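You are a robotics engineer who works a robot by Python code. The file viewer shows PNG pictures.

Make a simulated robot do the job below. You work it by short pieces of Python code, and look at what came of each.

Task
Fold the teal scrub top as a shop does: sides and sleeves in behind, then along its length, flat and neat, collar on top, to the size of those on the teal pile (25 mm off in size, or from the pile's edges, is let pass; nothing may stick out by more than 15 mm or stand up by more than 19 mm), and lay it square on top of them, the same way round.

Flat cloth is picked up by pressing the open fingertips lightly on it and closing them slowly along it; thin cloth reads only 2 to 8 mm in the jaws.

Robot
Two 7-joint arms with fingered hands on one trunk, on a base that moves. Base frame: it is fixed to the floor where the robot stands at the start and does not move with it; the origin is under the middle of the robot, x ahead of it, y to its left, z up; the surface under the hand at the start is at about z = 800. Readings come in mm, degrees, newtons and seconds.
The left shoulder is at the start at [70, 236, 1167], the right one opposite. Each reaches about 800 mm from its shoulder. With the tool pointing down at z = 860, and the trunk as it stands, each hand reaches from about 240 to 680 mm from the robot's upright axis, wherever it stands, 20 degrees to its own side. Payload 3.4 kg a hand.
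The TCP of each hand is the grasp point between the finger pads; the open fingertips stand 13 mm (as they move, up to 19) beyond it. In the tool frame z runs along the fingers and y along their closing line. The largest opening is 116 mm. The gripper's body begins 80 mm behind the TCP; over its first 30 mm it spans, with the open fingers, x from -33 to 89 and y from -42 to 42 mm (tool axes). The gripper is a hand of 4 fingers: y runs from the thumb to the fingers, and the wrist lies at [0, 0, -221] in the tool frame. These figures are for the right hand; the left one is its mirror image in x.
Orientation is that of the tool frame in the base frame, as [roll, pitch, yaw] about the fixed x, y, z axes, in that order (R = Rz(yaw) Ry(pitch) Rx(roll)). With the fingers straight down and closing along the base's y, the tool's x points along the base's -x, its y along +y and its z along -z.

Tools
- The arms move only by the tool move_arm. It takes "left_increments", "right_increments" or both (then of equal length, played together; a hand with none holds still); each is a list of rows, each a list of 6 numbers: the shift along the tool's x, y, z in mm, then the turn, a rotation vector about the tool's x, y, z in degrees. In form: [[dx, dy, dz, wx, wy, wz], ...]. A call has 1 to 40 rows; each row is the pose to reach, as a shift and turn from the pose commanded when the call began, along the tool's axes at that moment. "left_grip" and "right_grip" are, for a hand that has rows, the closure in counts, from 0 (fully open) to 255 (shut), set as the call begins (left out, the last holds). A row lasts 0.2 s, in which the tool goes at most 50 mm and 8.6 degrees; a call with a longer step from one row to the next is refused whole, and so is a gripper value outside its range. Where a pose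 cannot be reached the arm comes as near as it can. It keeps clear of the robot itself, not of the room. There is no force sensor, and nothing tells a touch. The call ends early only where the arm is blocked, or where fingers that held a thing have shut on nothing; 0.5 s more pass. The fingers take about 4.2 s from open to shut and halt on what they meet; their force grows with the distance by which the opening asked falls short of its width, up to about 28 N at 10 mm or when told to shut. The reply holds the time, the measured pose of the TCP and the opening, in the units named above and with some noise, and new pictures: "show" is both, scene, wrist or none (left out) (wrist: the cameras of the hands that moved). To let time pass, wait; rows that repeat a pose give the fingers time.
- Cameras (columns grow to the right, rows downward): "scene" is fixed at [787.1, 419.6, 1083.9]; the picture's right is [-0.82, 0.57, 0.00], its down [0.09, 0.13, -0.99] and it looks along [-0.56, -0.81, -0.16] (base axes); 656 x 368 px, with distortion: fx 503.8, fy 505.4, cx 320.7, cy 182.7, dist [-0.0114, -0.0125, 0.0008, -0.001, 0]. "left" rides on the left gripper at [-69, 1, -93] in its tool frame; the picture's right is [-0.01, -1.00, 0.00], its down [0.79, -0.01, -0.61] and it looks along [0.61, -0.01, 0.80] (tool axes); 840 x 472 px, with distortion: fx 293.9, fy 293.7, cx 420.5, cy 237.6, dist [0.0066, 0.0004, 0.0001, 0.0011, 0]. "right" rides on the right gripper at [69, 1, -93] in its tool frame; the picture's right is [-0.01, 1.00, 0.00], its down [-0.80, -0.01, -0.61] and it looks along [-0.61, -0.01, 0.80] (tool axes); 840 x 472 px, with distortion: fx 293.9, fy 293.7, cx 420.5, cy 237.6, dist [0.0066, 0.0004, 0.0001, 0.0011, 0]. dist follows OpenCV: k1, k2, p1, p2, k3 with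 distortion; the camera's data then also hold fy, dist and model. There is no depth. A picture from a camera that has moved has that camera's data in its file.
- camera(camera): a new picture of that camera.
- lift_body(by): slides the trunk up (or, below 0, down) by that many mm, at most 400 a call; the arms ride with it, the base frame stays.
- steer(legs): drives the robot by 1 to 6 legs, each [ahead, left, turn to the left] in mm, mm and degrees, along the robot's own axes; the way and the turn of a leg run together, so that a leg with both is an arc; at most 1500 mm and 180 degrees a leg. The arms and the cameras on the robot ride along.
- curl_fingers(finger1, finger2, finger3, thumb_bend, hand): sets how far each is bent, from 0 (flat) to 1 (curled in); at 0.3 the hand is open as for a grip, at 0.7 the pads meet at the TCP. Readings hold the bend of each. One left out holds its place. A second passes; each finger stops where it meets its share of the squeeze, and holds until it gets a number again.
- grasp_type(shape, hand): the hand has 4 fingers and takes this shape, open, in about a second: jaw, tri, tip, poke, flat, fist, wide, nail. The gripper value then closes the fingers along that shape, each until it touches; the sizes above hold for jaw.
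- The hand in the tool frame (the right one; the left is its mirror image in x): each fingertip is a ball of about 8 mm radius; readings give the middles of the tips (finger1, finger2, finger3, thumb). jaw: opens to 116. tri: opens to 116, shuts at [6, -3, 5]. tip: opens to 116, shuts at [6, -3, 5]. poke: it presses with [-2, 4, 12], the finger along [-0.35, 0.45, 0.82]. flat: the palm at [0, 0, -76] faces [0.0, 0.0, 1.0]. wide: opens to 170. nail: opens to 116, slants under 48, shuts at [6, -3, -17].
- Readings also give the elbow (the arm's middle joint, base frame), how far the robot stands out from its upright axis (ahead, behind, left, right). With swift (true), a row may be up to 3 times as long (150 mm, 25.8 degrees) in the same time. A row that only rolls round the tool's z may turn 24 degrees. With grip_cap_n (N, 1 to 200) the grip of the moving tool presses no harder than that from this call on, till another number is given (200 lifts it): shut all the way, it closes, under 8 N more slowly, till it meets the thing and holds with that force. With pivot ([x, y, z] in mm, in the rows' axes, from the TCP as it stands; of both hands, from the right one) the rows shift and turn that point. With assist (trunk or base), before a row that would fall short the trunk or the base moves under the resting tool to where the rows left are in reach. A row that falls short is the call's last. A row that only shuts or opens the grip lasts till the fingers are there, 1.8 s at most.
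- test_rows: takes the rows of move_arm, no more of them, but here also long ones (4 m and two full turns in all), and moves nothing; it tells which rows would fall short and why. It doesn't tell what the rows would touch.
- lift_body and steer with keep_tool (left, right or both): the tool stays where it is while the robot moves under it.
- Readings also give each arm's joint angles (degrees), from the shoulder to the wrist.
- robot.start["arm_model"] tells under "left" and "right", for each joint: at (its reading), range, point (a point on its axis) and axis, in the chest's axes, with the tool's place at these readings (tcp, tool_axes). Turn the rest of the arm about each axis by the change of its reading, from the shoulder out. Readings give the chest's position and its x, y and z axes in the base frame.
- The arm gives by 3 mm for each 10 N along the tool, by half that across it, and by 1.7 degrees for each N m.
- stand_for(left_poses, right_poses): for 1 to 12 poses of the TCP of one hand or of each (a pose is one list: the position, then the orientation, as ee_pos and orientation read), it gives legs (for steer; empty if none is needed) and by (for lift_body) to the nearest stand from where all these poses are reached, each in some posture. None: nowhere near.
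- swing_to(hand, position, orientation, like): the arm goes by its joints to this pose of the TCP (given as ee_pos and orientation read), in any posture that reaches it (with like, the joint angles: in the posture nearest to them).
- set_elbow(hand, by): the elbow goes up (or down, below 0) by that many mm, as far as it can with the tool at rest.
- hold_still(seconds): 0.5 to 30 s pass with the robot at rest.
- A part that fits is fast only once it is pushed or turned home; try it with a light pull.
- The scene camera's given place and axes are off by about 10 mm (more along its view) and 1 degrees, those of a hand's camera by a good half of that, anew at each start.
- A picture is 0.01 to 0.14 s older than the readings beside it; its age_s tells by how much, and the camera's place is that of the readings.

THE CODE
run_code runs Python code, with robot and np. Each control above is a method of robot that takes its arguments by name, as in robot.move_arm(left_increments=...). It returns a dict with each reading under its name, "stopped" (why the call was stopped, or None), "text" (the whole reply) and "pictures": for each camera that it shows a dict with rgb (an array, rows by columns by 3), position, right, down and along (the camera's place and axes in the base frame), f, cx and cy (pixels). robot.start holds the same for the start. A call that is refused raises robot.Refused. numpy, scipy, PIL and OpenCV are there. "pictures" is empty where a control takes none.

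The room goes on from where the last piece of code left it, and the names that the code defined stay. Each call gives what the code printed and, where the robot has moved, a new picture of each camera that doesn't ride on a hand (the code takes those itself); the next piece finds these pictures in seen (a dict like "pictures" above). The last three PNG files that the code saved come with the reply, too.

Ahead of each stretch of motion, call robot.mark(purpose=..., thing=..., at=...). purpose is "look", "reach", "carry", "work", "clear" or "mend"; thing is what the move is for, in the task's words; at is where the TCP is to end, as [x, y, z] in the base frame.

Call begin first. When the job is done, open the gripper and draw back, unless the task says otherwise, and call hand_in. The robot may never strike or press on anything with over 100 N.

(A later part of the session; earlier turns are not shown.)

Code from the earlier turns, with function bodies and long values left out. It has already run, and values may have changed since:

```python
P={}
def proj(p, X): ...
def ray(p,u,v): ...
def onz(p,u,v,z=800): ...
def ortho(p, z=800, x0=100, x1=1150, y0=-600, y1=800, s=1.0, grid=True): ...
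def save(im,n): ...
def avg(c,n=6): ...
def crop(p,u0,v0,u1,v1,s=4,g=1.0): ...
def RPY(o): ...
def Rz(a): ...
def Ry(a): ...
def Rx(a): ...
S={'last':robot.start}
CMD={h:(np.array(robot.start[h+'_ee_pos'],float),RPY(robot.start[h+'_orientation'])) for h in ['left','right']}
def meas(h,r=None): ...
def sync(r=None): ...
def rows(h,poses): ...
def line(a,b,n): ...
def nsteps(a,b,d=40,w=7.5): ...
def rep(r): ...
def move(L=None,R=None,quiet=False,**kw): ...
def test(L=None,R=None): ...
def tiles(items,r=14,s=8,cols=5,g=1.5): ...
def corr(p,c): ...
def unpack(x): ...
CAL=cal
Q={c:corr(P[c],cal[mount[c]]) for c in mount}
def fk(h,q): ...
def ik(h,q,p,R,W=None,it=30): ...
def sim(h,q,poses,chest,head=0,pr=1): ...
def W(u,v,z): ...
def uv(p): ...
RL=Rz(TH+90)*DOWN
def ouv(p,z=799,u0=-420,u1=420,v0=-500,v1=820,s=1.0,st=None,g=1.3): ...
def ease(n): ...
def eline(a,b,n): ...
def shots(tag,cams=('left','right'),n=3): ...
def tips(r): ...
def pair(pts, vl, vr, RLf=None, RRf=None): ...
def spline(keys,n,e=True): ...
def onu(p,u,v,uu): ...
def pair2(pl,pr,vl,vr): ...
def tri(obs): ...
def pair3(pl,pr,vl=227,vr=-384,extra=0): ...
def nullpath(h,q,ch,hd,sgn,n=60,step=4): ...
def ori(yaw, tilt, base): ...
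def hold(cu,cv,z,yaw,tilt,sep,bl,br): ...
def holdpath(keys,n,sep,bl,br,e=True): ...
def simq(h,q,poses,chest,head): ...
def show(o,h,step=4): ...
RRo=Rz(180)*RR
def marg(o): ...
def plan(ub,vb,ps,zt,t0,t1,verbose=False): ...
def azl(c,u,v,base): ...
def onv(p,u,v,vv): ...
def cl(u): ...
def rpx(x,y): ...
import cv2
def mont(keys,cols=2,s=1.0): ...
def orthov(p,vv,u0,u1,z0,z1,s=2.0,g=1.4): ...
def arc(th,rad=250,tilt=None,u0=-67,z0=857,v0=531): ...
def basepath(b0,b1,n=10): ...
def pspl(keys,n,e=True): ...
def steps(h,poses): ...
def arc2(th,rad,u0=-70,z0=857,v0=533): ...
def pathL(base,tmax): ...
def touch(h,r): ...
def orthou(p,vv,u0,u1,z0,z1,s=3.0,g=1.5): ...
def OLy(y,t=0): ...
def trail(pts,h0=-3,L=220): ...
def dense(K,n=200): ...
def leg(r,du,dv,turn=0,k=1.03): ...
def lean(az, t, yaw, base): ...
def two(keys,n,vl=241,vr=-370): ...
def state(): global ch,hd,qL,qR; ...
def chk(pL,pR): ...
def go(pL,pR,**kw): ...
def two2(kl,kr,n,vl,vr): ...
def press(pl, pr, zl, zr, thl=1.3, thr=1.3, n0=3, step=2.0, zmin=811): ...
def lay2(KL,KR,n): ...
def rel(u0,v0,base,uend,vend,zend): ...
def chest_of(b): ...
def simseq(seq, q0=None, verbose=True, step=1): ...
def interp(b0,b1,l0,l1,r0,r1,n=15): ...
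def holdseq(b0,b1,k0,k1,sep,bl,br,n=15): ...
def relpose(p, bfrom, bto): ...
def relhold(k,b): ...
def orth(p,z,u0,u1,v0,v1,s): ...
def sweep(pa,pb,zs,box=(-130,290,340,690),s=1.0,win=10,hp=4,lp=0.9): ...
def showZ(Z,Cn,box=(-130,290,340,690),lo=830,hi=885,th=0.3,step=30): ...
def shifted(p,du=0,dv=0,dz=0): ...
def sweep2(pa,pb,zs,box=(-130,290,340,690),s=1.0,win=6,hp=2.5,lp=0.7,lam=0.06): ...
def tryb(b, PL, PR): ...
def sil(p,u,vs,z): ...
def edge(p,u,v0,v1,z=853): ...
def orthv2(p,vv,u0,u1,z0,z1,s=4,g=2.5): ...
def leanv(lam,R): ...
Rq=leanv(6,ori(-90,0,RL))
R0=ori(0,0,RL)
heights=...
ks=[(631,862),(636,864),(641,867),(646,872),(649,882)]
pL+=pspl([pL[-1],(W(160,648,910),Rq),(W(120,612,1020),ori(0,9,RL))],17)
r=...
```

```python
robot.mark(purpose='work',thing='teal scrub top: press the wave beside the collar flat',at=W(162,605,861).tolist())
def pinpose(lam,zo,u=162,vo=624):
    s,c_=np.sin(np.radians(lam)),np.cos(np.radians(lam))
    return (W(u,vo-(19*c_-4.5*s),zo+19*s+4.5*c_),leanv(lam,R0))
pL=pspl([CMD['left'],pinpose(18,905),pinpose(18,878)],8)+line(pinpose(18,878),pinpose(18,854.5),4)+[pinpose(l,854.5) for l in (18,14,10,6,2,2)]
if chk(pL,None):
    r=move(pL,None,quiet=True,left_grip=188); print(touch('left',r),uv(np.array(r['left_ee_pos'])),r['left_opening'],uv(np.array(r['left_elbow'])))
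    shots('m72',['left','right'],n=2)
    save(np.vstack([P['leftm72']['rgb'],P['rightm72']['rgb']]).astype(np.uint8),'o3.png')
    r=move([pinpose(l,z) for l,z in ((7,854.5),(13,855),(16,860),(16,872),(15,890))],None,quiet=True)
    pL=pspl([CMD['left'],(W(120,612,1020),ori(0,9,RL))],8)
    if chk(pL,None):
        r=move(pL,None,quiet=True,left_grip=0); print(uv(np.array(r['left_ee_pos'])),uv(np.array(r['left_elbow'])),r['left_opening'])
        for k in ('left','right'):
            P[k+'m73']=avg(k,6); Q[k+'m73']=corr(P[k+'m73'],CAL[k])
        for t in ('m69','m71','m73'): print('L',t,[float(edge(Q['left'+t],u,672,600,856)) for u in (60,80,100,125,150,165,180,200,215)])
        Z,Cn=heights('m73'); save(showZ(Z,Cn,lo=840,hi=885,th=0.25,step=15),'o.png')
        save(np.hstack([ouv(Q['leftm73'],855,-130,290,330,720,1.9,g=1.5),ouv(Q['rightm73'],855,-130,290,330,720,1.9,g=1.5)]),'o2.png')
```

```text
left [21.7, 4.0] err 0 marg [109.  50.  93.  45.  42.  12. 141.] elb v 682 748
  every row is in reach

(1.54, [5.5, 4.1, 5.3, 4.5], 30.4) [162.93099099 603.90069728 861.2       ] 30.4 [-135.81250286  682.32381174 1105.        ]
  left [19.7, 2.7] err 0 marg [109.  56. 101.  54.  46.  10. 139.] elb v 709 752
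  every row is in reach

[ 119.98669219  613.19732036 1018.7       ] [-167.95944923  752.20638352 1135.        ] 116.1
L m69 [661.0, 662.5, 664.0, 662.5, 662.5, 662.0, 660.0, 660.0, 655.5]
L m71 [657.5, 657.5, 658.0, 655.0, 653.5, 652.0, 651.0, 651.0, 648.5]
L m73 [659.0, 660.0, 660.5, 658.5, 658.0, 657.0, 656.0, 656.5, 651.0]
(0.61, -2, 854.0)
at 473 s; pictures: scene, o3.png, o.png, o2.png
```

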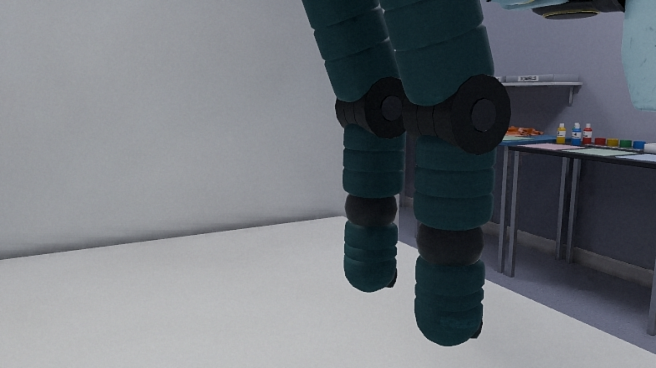

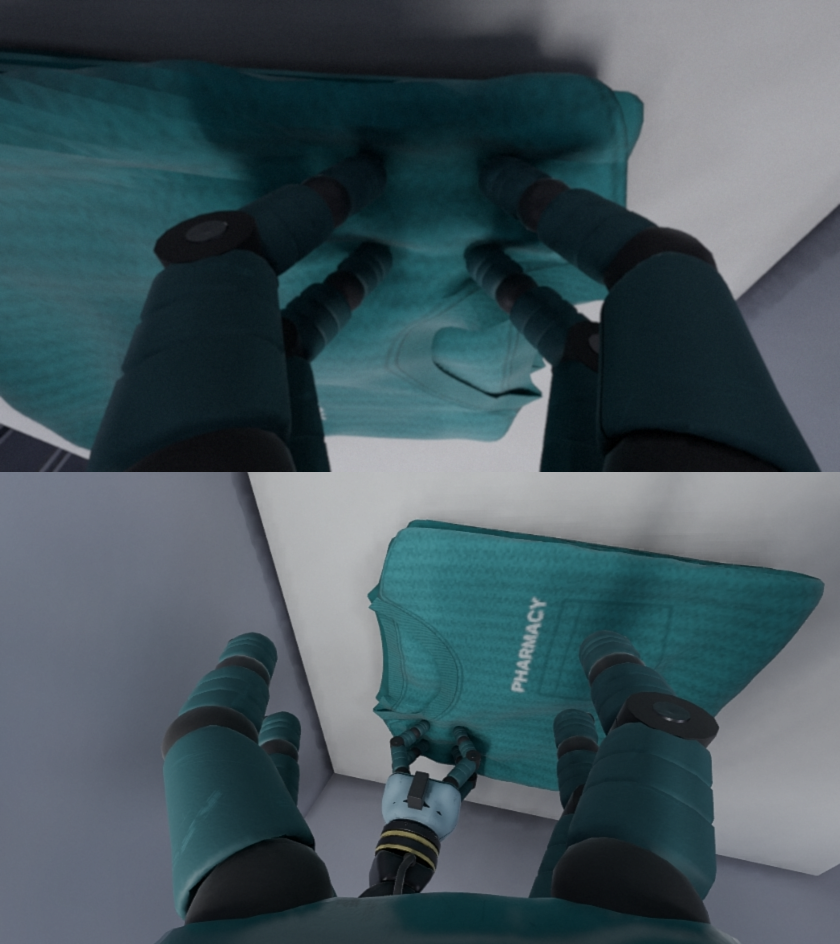

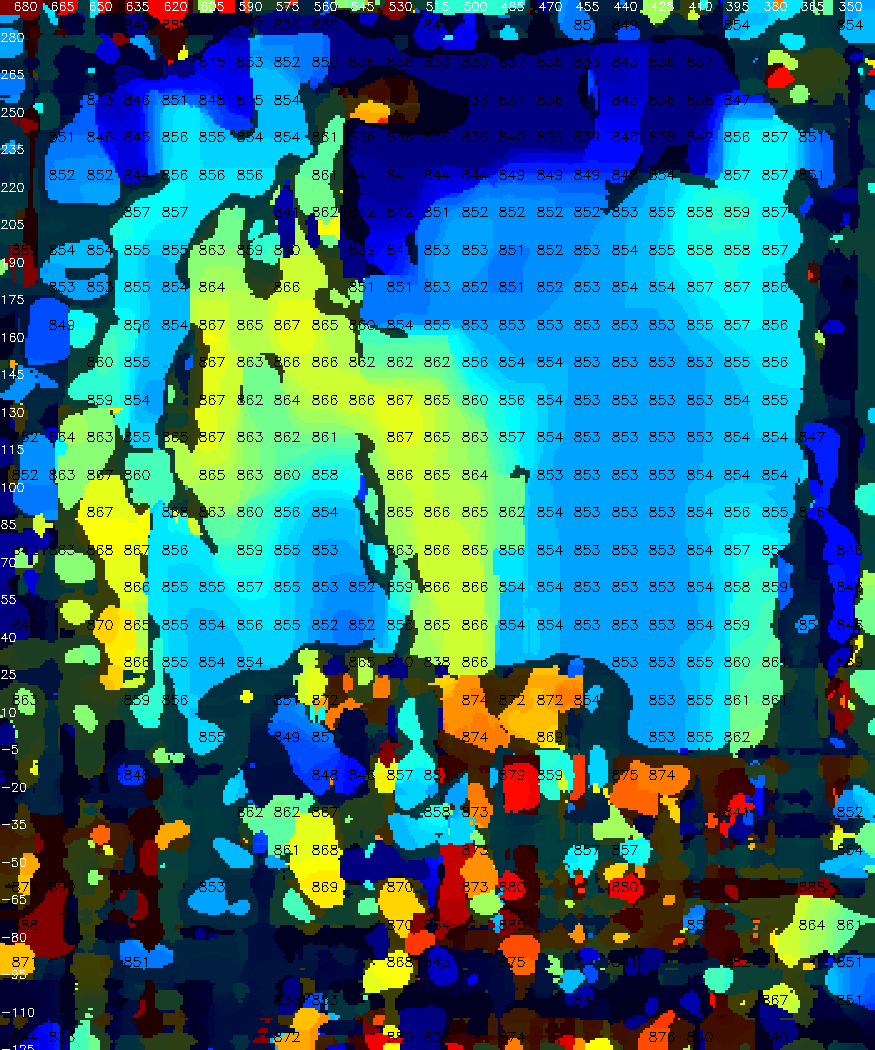

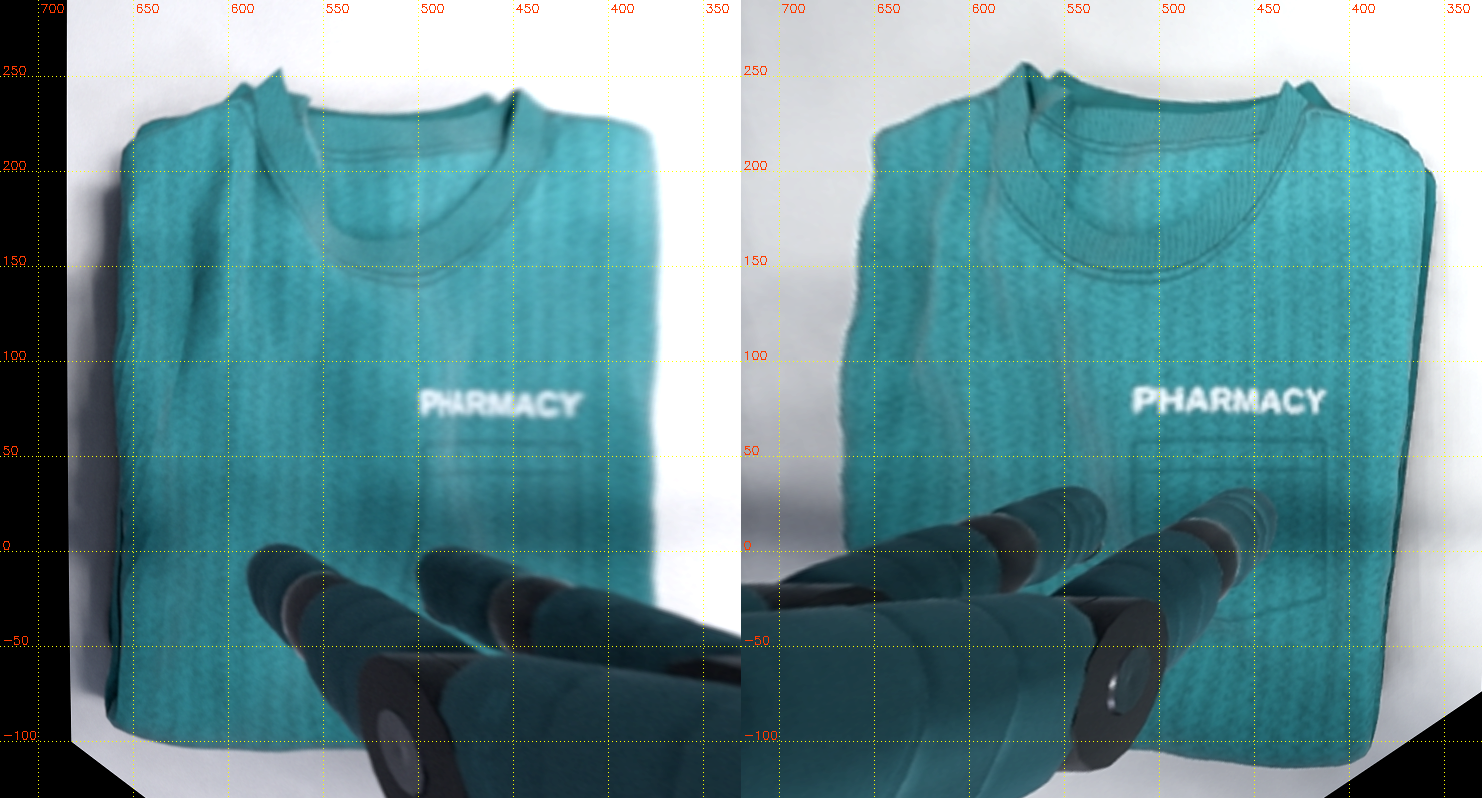

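```python
robot.mark(purpose='clear',thing='teal scrub top: draw back from the pile',at=W(-15,612,1020).tolist())
r=robot.steer(legs=[[-135,0,0]]); S['last']=r; sync(r)
print(r['stopped'],r['text'].split('time:')[0],uv(CMD['left'][0]),uv(CMD['right'][0]),uv(np.array(r['left_elbow'])))
shots('m74',['left','right'],n=8)
Z,Cn=heights('m74',box=(-40,80,400,470)); save(showZ(Z,Cn,lo=840,hi=885,th=0.25,step=15),'o.png')
save(np.hstack([ouv(Q['leftm74'],855,-130,290,330,720,1.9,g=1.5),ouv(Q['rightm74'],855,-130,290,330,720,1.9,g=1.5)]),'o2.png')
```

```text
None  [ -15.79381669  613.58899546 1017.7       ] [1.14006107e-01 4.01812129e+02 1.04930000e+03] [-304.58301279  752.16301978 1134.9       ]
(0.71, -2, 853.0)
at 475 s; pictures: scene, hands.png, o.png, o2.png
```

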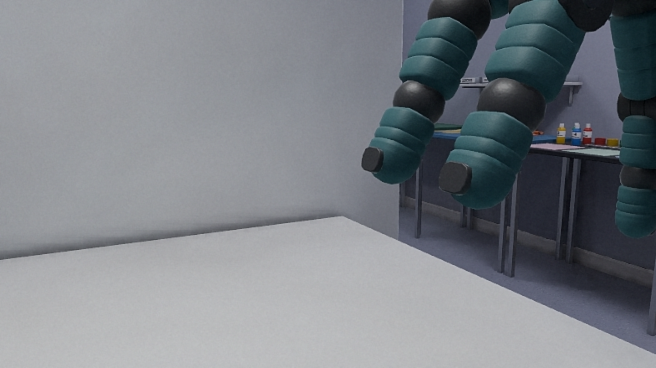

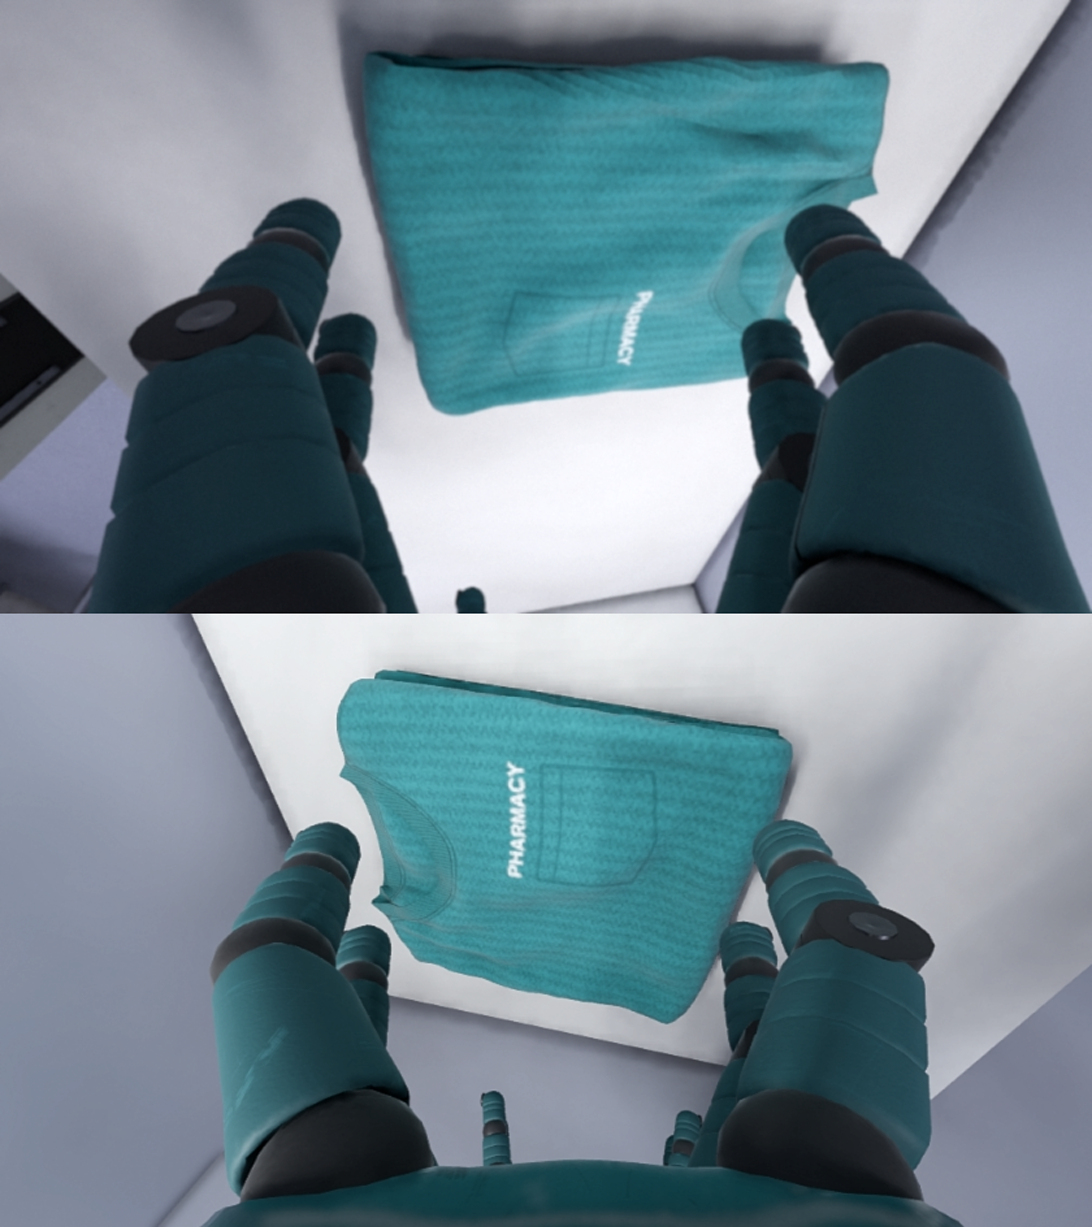

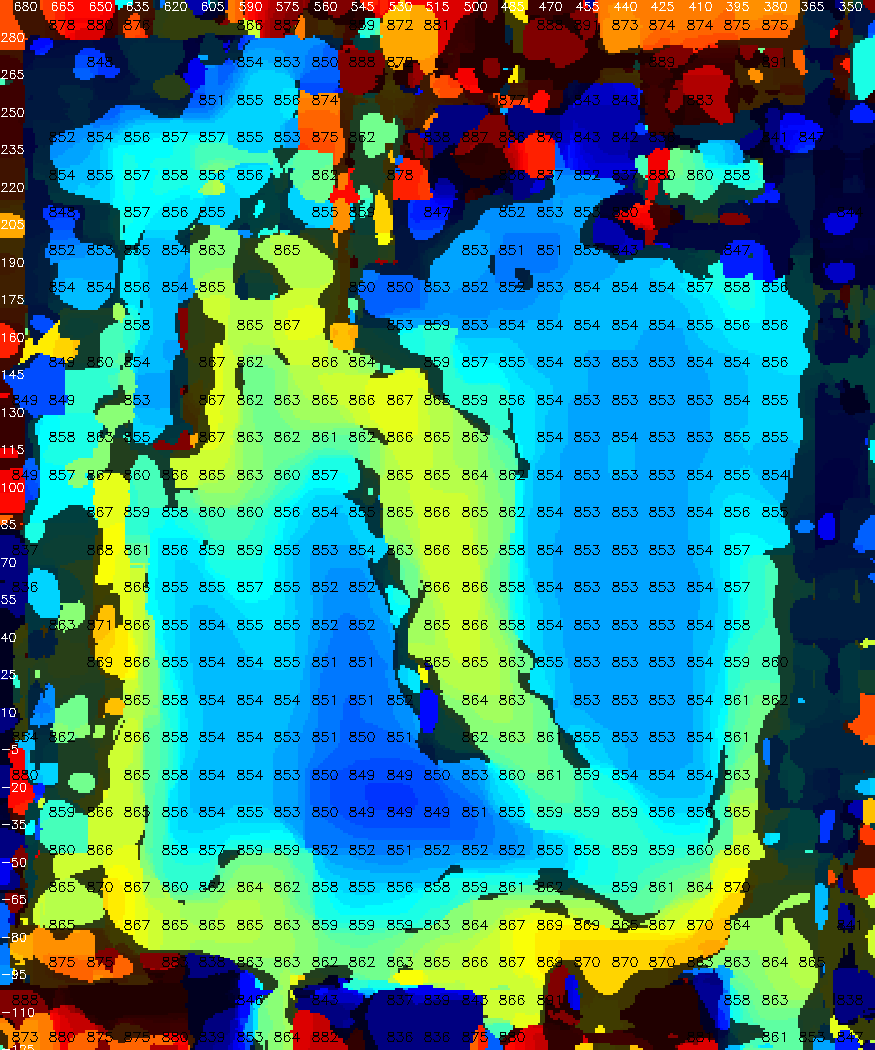

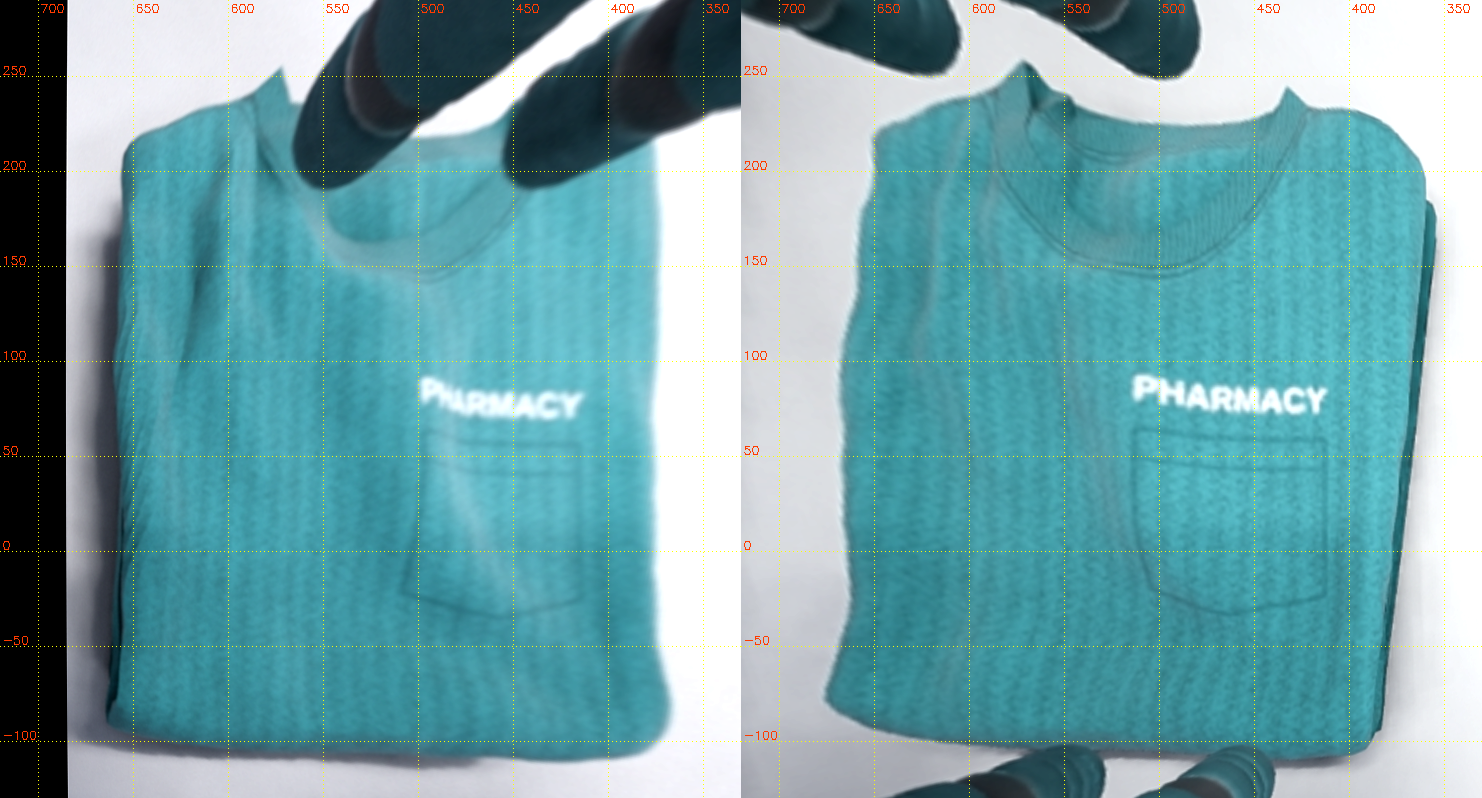

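```python
QL,QR=Q['leftm74'],shifted(Q['rightm74'],-2)
print(uv(QL['position']),uv(QR['position']))
for u in range(-100,60,10):
    print(u,'right edge L74',edge(QL,u,350,420,853),'L56',edge(Q['leftm56'],u,350,420,853),'| left edge R74',edge(QR,u,700,600,853),'R58',edge(Q['rightm58'],u,700,600,853),'L74',edge(QL,u,676,600,860))
box=(-125,-15,365,500)
Z,Cn=sweep2(QL,QR,np.arange(845,888,0.5),box=box,s=2.0,win=3.5,hp=2.5,lp=0.6,lam=0.012)
im=cv2.applyColorMap(np.clip((Z-845)/40*255,0,255).astype(np.uint8),cv2.COLORMAP_JET)[...,::-1].copy(); im[Cn<0.3]//=4
im=cv2.resize(im,None,fx=3.5,fy=3.5,interpolation=cv2.INTER_NEAREST)
for i in range(10,Z.shape[0],14):
    cv2.putText(im,str(box[1]-i//2),(0,int(i*3.5)+16),0,0.4,(255,255,255),1)
    for j in range(10,Z.shape[1],14):
        if Cn[i,j]>=.3: cv2.putText(im,'%d'%round(Z[i,j]),(int(j*3.5)-14,int(i*3.5)+4),0,0.45,(0,0,0),1)
        if i==10: cv2.putText(im,str(box[3]-j//2),(int(j*3.5)-12,10),0,0.4,(255,255,255),1)
save(im,'o.png')
save(np.hstack([crop(P['rightm74'],500,60,640,170,5,1.6),crop(P['leftm74'],290,230,430,340,5,1.6)]),'o2.png')
```

```text
[ -32.56600592  678.64237323 1100.83699905] [ -25.06387904  332.52216254 1144.02580092]
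-100 right edge L74 375.0 L56 375.0 | left edge R74 629.0 R58 617.5 L74 621.5
-90 right edge L74 368.5 L56 375.0 | left edge R74 663.0 R58 630.0 L74 662.5
-80 right edge L74 367.0 L56 373.5 | left edge R74 676.5 R58 673.5 L74 664.5
-70 right edge L74 368.5 L56 374.0 | left edge R74 675.0 R58 674.0 L74 663.0
-60 right edge L74 371.5 L56 375.5 | left edge R74 671.5 R58 670.0 L74 663.0
-50 right edge L74 373.5 L56 376.0 | left edge R74 668.5 R58 666.5 L74 662.0
-40 right edge L74 374.0 L56 375.5 | left edge R74 666.0 R58 663.0 L74 661.5
-30 right edge L74 374.5 L56 375.0 | left edge R74 663.5 R58 660.0 L74 661.5
-20 right edge L74 375.0 L56 374.5 | left edge R74 663.5 R58 660.5 L74 660.5
-10 right edge L74 375.5 L56 375.0 | left edge R74 664.5 R58 661.0 L74 659.5
0 right edge L74 375.5 L56 375.0 | left edge R74 665.0 R58 662.0 L74 659.0
10 right edge L74 375.5 L56 375.0 | left edge R74 666.5 R58 663.0 L74 658.5
20 right edge L74 375.5 L56 375.0 | left edge R74 666.5 R58 663.5 L74 658.0
30 right edge L74 376.5 L56 375.0 | left edge R74 667.0 R58 663.0 L74 657.5
40 right edge L74 376.0 L56 374.5 | left edge R74 667.5 R58 663.5 L74 657.0
50 right edge L74 376.0 L56 374.5 | left edge R74 667.5 R58 661.0 L74 658.0
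at 475 s; pictures: o.png, o2.png
```

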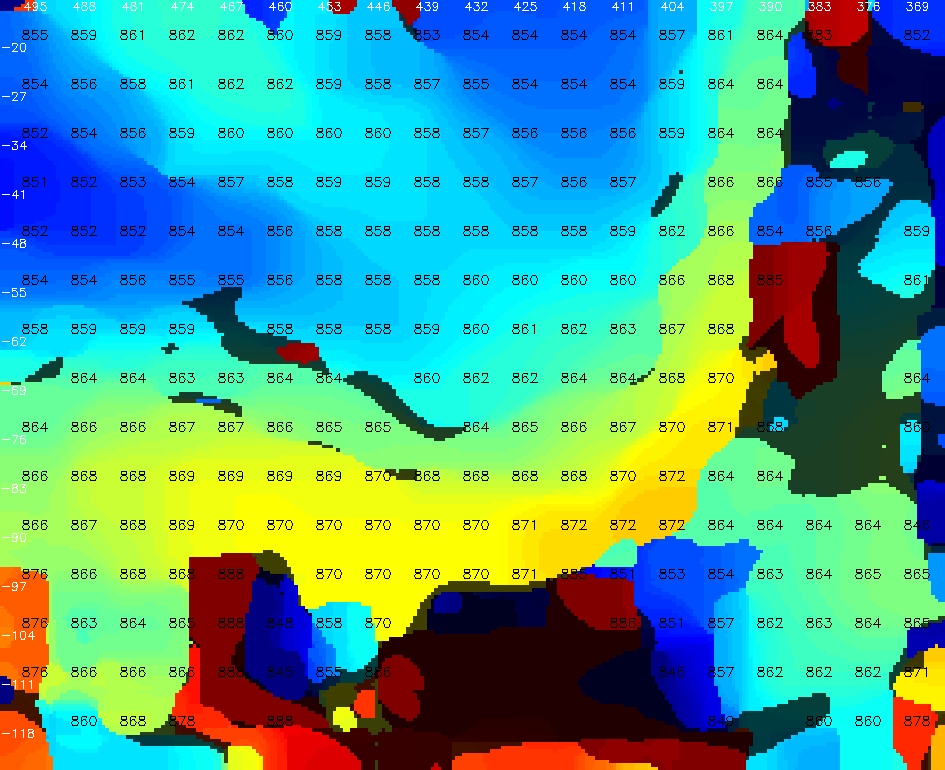

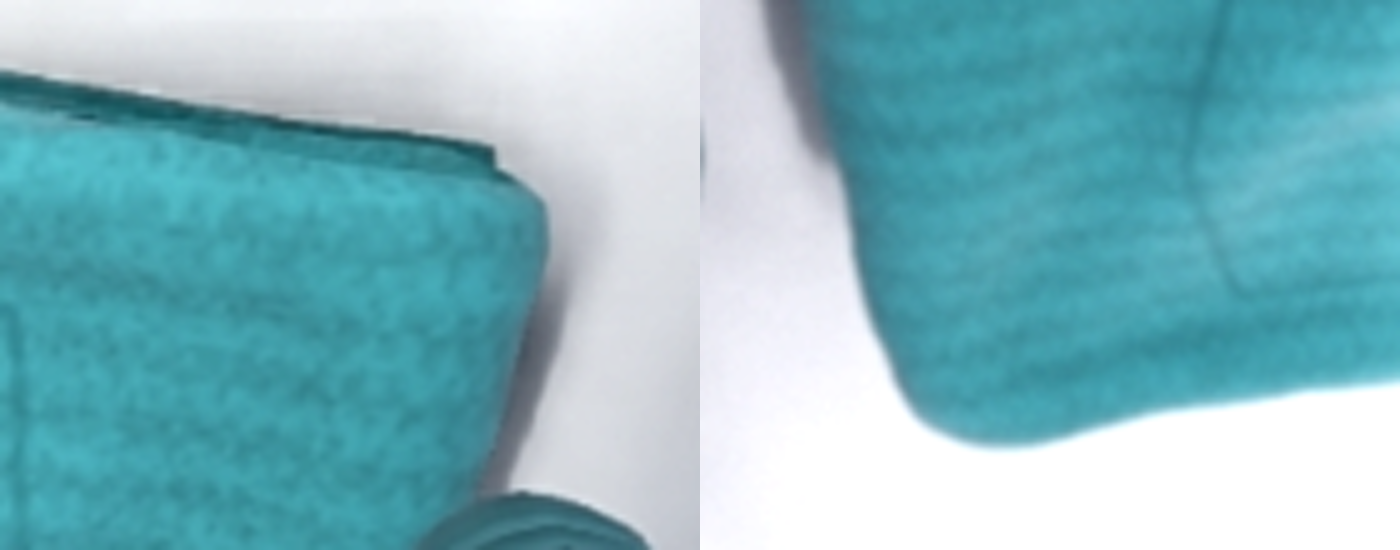

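```python
robot.mark(purpose='work',thing='teal scrub top: pat the two corners of the fold end flat',at=W(-66,421,861).tolist())
RLp,RRp=ori(-2,0,RL),ori(-4,0,RRo)
pL=pspl([CMD['left'],(W(-53,624,910),RLp),(W(-54,624,885),RLp)],8)+line((W(-54,624,885),RLp),(W(-54,624,862),RLp),4)
pR=pspl([CMD['right'],(W(-64,421,912),RRp),(W(-66,421,885),RRp)],8)+line((W(-66,421,885),RRp),(W(-66,421,862),RRp),4)
r=go(pL,pR,left_grip=205,right_grip=205)
if r:
    print(touch('left',r),touch('right',r))
    r=move([(W(-54,624,859),RLp)]*3,[(W(-66,421,859),RRp)]*3,quiet=True); print(touch('left',r),touch('right',r))
    shots('m75',['left','right'],n=2)
```

```text
left [21.6, 1.7] err 0 marg [110.  67.  95.  52.  44.  11. 140.] elb v 754 764
  right [28.0, 2.8] err 0 marg [83. 14. 62. 46. 92. 23. 54.] elb v 153 181
  every row is in reach

t 478.0 L [-55.2 624.  863.5] 22.8 R [-66.8 420.9 863.6] 22.8 elbows [-333.  755. 1089.] [-251.  177. 1127.]
(1.5, [4.5, 4.7, 5.6, 3.3], 22.8) (1.6, [4.7, 5.3, 5.5, 5.1], 22.8)
(2.8, [4.5, 4.4, 5.6, 5.8], 23.0) (2.7, [4.7, 5.3, 5.5, 4.8], 23.0)
at 480 s; pictures: scene, hands.png
```

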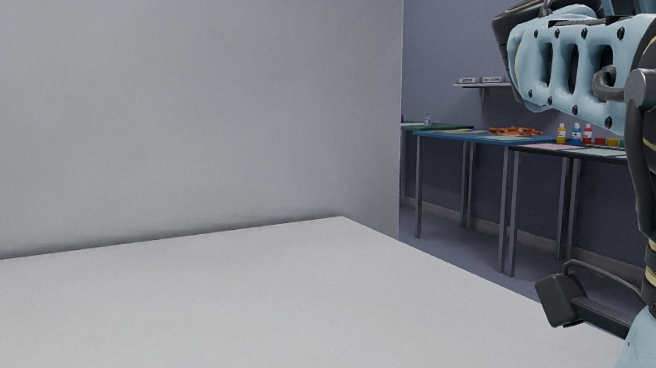

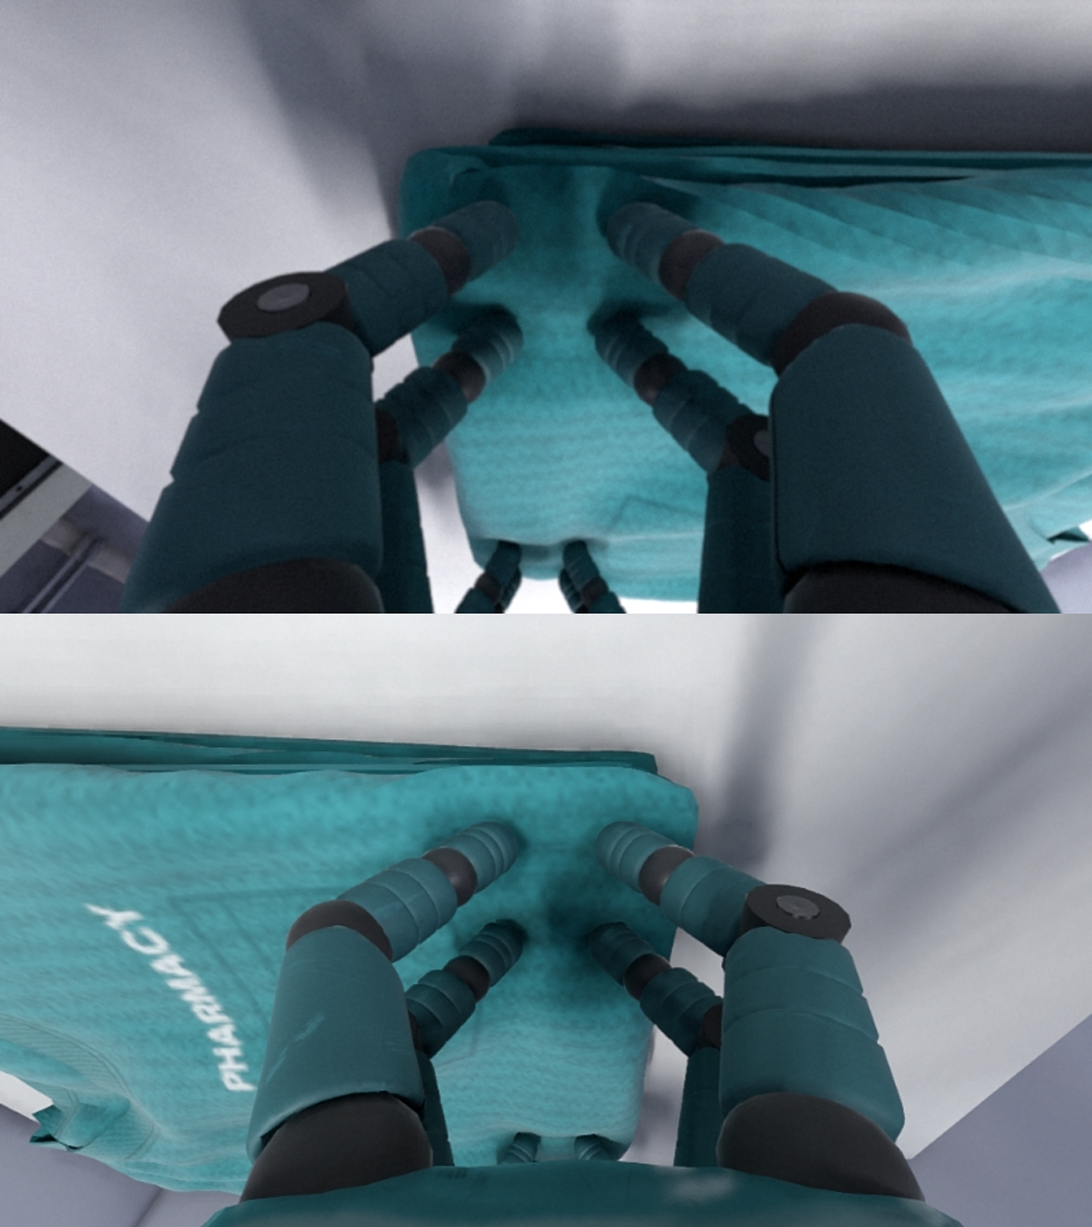

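```python
robot.mark(purpose='clear',thing='teal scrub top: hands up and clear',at=W(-15,612,1020).tolist())
r=move(line(CMD['left'],(W(-54,624,890),RLp),3),line(CMD['right'],(W(-66,421,890),RRp),3),quiet=True)
pL=eline(CMD['left'],(W(-12,606,1020),ori(0,8,RL)),8); pR=eline(CMD['right'],(W(0,402,1049),ori(0,15,RRo)),8)
r=go(pL,pR,left_grip=0,right_grip=0)
if r:
    shots('m76',['left','right'],n=8)
    Z,Cn=heights('m76',box=(-40,80,400,470)); save(showZ(Z,Cn,lo=840,hi=885,th=0.25,step=15),'o.png')
    save(np.hstack([ouv(Q['leftm76'],855,-130,290,330,720,1.9,g=1.5),ouv(Q['rightm76'],855,-130,290,330,720,1.9,g=1.5)]),'o2.png')
    QL,QR=Q['leftm76'],shifted(Q['rightm76'],-2); print(uv(QL['position']),uv(QR['position']))
    for u in range(-100,60,10):
        print(u,'right edge L74',edge(Q['leftm74'],u,350,420,853),'L76',edge(QL,u,350,420,853),'| left edge R74',edge(shifted(Q['rightm74'],-2),u,700,600,853),'R76',edge(QR,u,700,600,853),'L76',edge(QL,u,672,600,860))
```

```text
left [21.3, 1.3] err 0 marg [107.  64.  96.  56.  46.  10. 139.] elb v 745 758
  right [26.7, 2.4] err 0 marg [82. 16. 64. 51. 93. 23. 52.] elb v 154 172
  every row is in reach

t 482.9 L [ -12.4  606.  1020.2] 115.1 R [-7.0000e-01  4.0160e+02  1.0493e+03] 116.1 elbows [-298.  746. 1139.] [-229.  150. 1214.]
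(0.8, -2, 853.0)
[ -28.40988077  670.91503622 1103.75292631] [ -25.77158474  331.97284301 1143.92048739]
-100 right edge L74 375.0 L76 382.5 | left edge R74 629.0 R76 635.0 L76 633.5
-90 right edge L74 368.5 L76 379.0 | left edge R74 663.0 R76 659.0 L76 661.0
-80 right edge L74 367.0 L76 377.0 | left edge R74 676.5 R76 670.0 L76 663.0
-70 right edge L74 368.5 L76 376.5 | left edge R74 675.0 R76 666.5 L76 662.5
-60 right edge L74 371.5 L76 376.0 | left edge R74 671.5 R76 664.5 L76 661.5
-50 right edge L74 373.5 L76 376.5 | left edge R74 668.5 R76 664.0 L76 661.0
-40 right edge L74 374.0 L76 375.5 | left edge R74 666.0 R76 663.5 L76 661.0
-30 right edge L74 374.5 L76 374.0 | left edge R74 663.5 R76 663.0 L76 661.0
-20 right edge L74 375.0 L76 373.5 | left edge R74 663.5 R76 663.5 L76 660.5
-10 right edge L74 375.5 L76 375.0 | left edge R74 664.5 R76 664.5 L76 659.5
0 right edge L74 375.5 L76 375.0 | left edge R74 665.0 R76 665.0 L76 659.0
10 right edge L74 375.5 L76 375.0 | left edge R74 666.5 R76 666.0 L76 658.0
20 right edge L74 375.5 L76 375.0 | left edge R74 666.5 R76 666.0 L76 657.5
30 right edge L74 376.5 L76 375.5 | left edge R74 667.0 R76 667.0 L76 657.5
40 right edge L74 376.0 L76 374.5 | left edge R74 667.5 R76 667.5 L76 657.5
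50 right edge L74 376.0 L76 375.0 | left edge R74 667.5 R76 667.5 L76 658.5
at 483 s; pictures: scene, hands.png, o.png, o2.png
```

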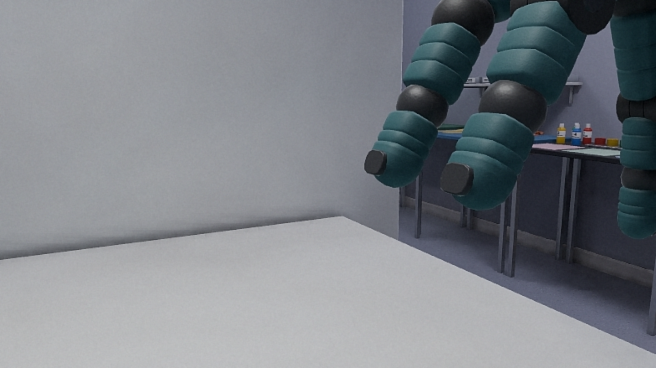

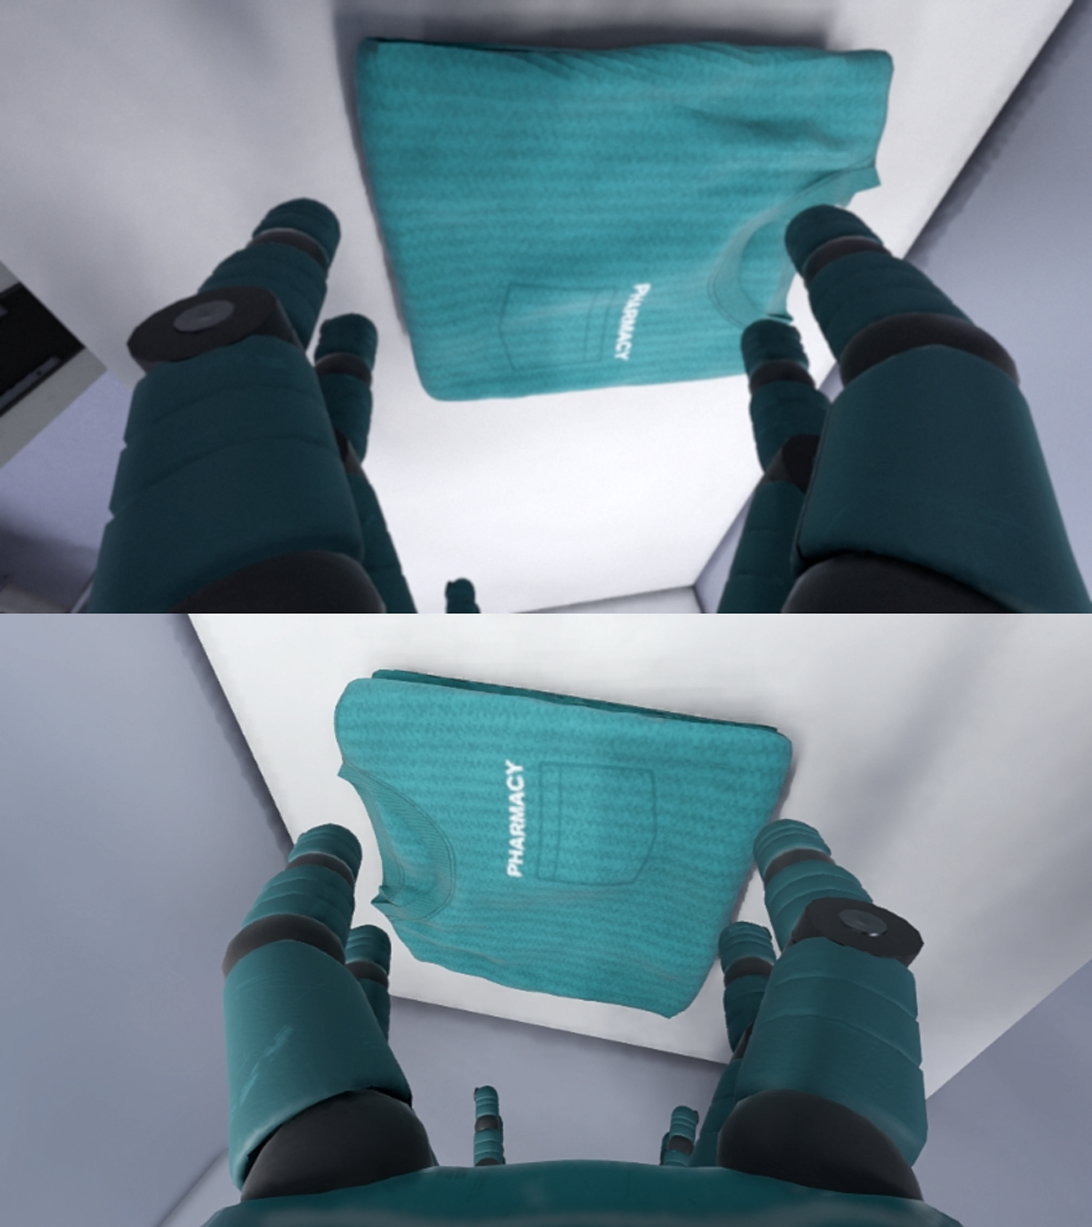

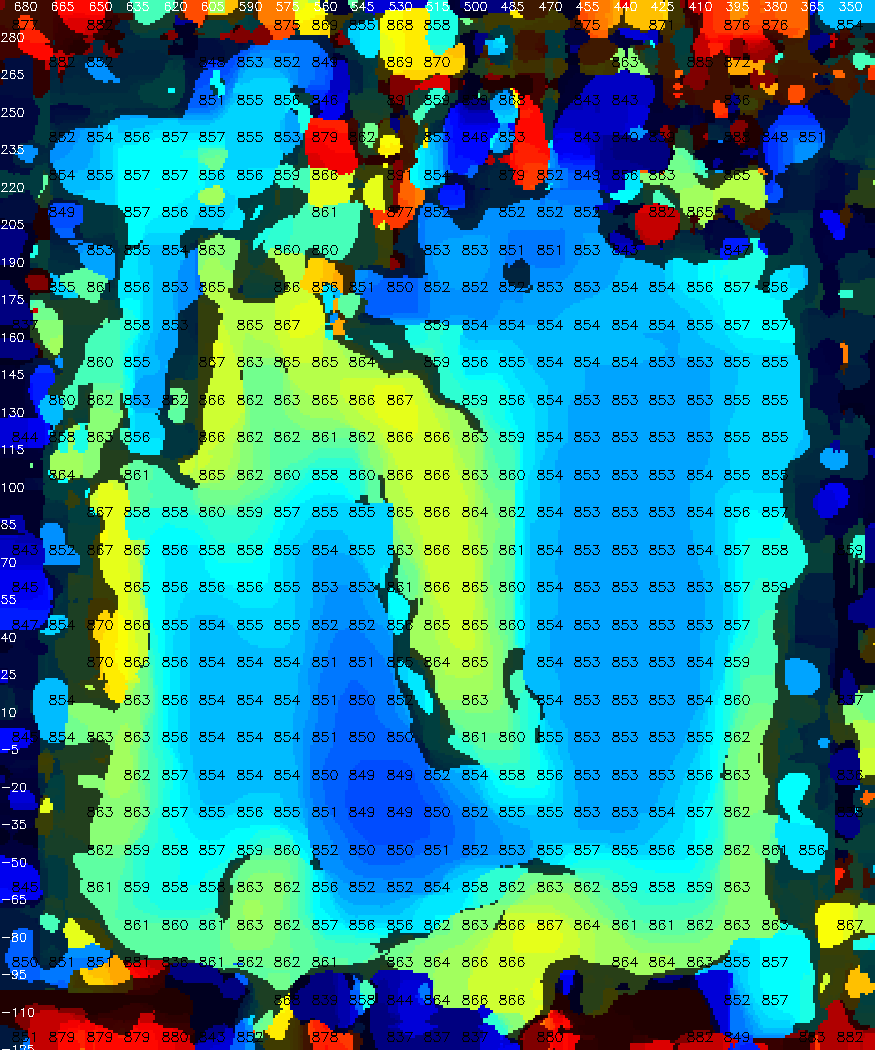

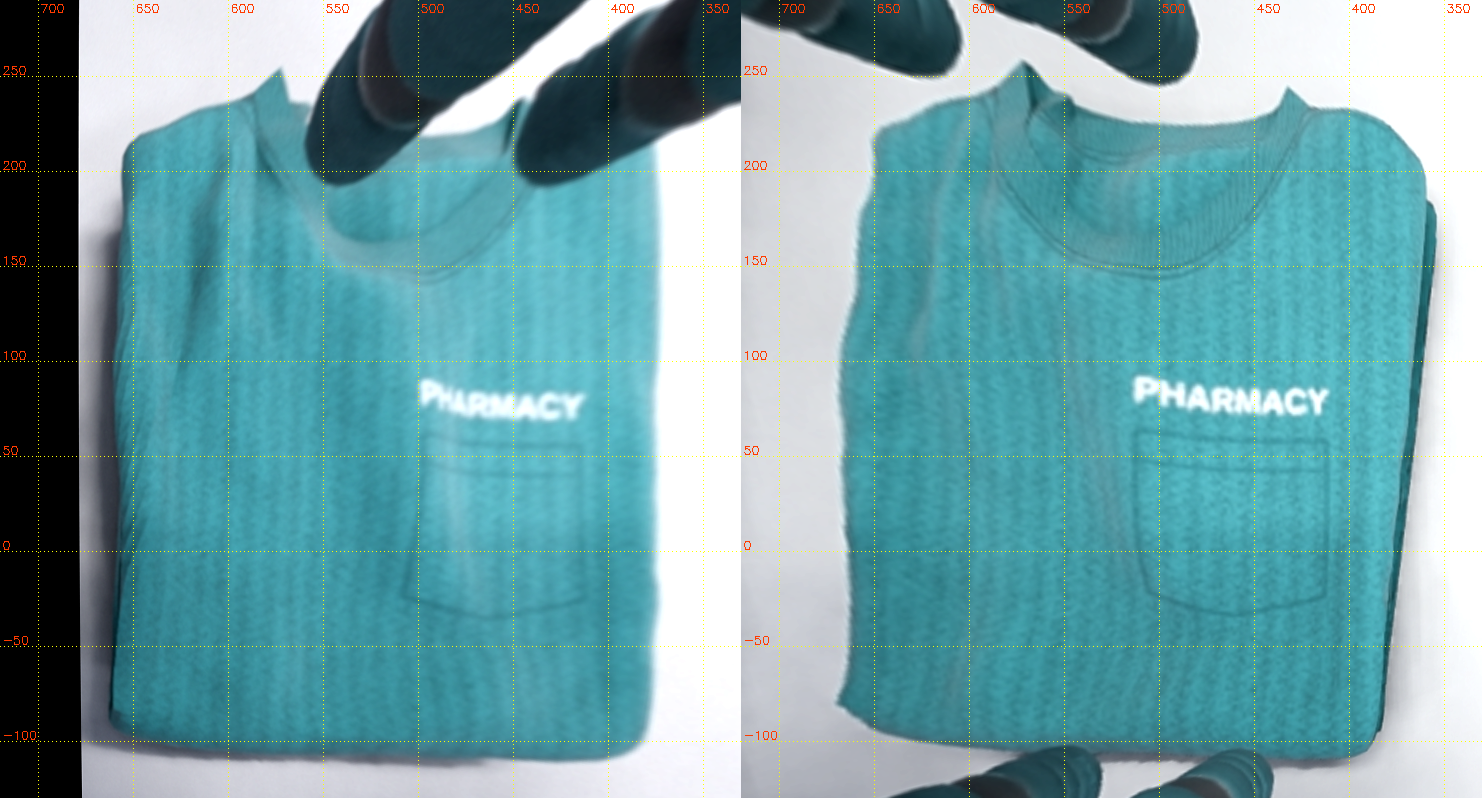

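```python
save(np.hstack([crop(P['rightm75'],0,350,130,450,4,1.5),crop(P['rightm76'],260,170,360,270,4,1.5),crop(P['leftm73'],470,110,570,210,4,1.5)]),'o.png')
for obs in ([(Q['rightm75'],32/1.3,(1138-614)/1.3),(Q['rightm76'],372/1.3,(904-614)/1.3)],[(Q['rightm75'],35/1.3,(1110-614)/1.3),(Q['rightm76'],381/1.3,(886-614)/1.3)]):
    X,e=tri(obs); print(uv(X).round(1),e)
```

```text
[258.  572.6 853.4] [array([1.7, 1. ]), array([-0.5, -0.8])]
[243.3 551.1 847.4] [array([0.9, 0.6]), array([-0.3, -0.4])]
at 483 s; pictures: o.png
```

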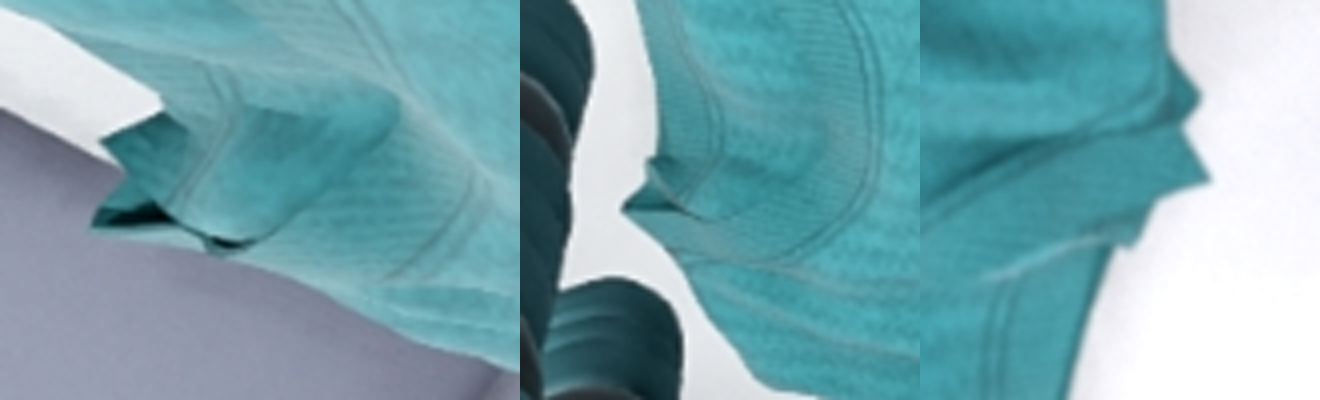

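```python
robot.mark(purpose='work',thing='teal scrub top: pat the middle of the left edge flat',at=W(58,622,861).tolist())
r=robot.steer(legs=[[60,0,0]]); S['last']=r; sync(r); print(r['stopped'],uv(CMD['left'][0]),uv(CMD['right'][0]))
pL=pspl([CMD['left'],(W(58,621,910),R0),(W(58,622,885),R0)],7)+line((W(58,622,885),R0),(W(58,622,862),R0),4)+[(W(58,622,858.5),R0)]*5
if chk(pL,None):
    r=move(pL,None,quiet=True,left_grip=180); print(touch('left',r),uv(np.array(r['left_ee_pos'])),r['left_opening'])
    robot.mark(purpose='clear',thing='teal scrub top: hand up and clear',at=W(48,606,1020).tolist())
    r=move(line(CMD['left'],(W(58,622,890),R0),3),None,quiet=True)
    pL=eline(CMD['left'],(W(50,606,1020),ori(0,8,RL)),8)
    if chk(pL,None):
        r=move(pL,None,quiet=True,left_grip=0)
        shots('m77',['left','right'],n=8)
        Z,Cn=heights('m77',box=(-20,120,400,470)); save(showZ(Z,Cn,lo=840,hi=885,th=0.25,step=15),'o.png')
        save(np.hstack([ouv(Q['leftm77'],855,-130,290,330,720,1.9,g=1.5),ouv(Q['rightm77'],855,-130,290,330,720,1.9,g=1.5)]),'o2.png')
        QL,QR=Q['leftm77'],shifted(Q['rightm77'],-2); print(uv(QL['position']),uv(QR['position']))
        for u in range(-80,220,20):
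            print(u,'left edge R76',edge(shifted(Q['rightm76'],-2),u,700,600,853),'R77',edge(QR,u,700,600,853),'L76',edge(Q['leftm76'],u,672,600,858),'L77',edge(QL,u,672,600,858))
```

```text
None [  44.79329984  606.03046977 1021.2       ] [  56.88457975  401.85649751 1050.2       ]
  left [24.5, 1.8] err 0 marg [107.  56.  92.  59.  43.  11. 140.] elb v 711 744
  every row is in reach

(2.7, [5.0, 4.7, 4.9, 4.0], 34.2) [ 59.19934885 622.04033398 861.2       ] 34.2
  left [20.2, 1.2] err 0 marg [105.  59.  92.  58.  45.  11. 139.] elb v 723 745
  every row is in reach

(0.85, -2, 853.0)
[  34.69333181  671.02647866 1102.66674167] [  32.9584773   332.42603536 1143.82080984]
-80 left edge R76 670.0 R77 673.0 L76 662.5 L77 663.5
-60 left edge R76 664.5 R77 667.5 L76 661.5 L77 662.5
-40 left edge R76 663.5 R77 666.0 L76 661.0 L77 661.5
-20 left edge R76 663.5 R77 665.5 L76 660.0 L77 660.5
0 left edge R76 665.0 R77 664.5 L76 658.5 L77 659.0
20 left edge R76 666.0 R77 662.5 L76 657.5 L77 658.5
40 left edge R76 667.5 R77 664.0 L76 657.5 L77 660.5
60 left edge R76 666.5 R77 665.5 L76 659.5 L77 662.5
80 left edge R76 669.0 R77 665.0 L76 660.0 L77 663.5
100 left edge R76 668.0 R77 663.5 L76 660.5 L77 664.0
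120 left edge R76 665.0 R77 662.0 L76 658.5 L77 662.5
140 left edge R76 660.0 R77 660.0 L76 658.0 L77 661.0
160 left edge R76 660.0 R77 661.0 L76 657.0 L77 660.0
180 left edge R76 656.5 R77 657.0 L76 654.5 L77 657.5
200 left edge R76 651.0 R77 653.5 L76 655.0 L77 657.5
at 492 s; pictures: scene, hands.png, o.png, o2.png
```

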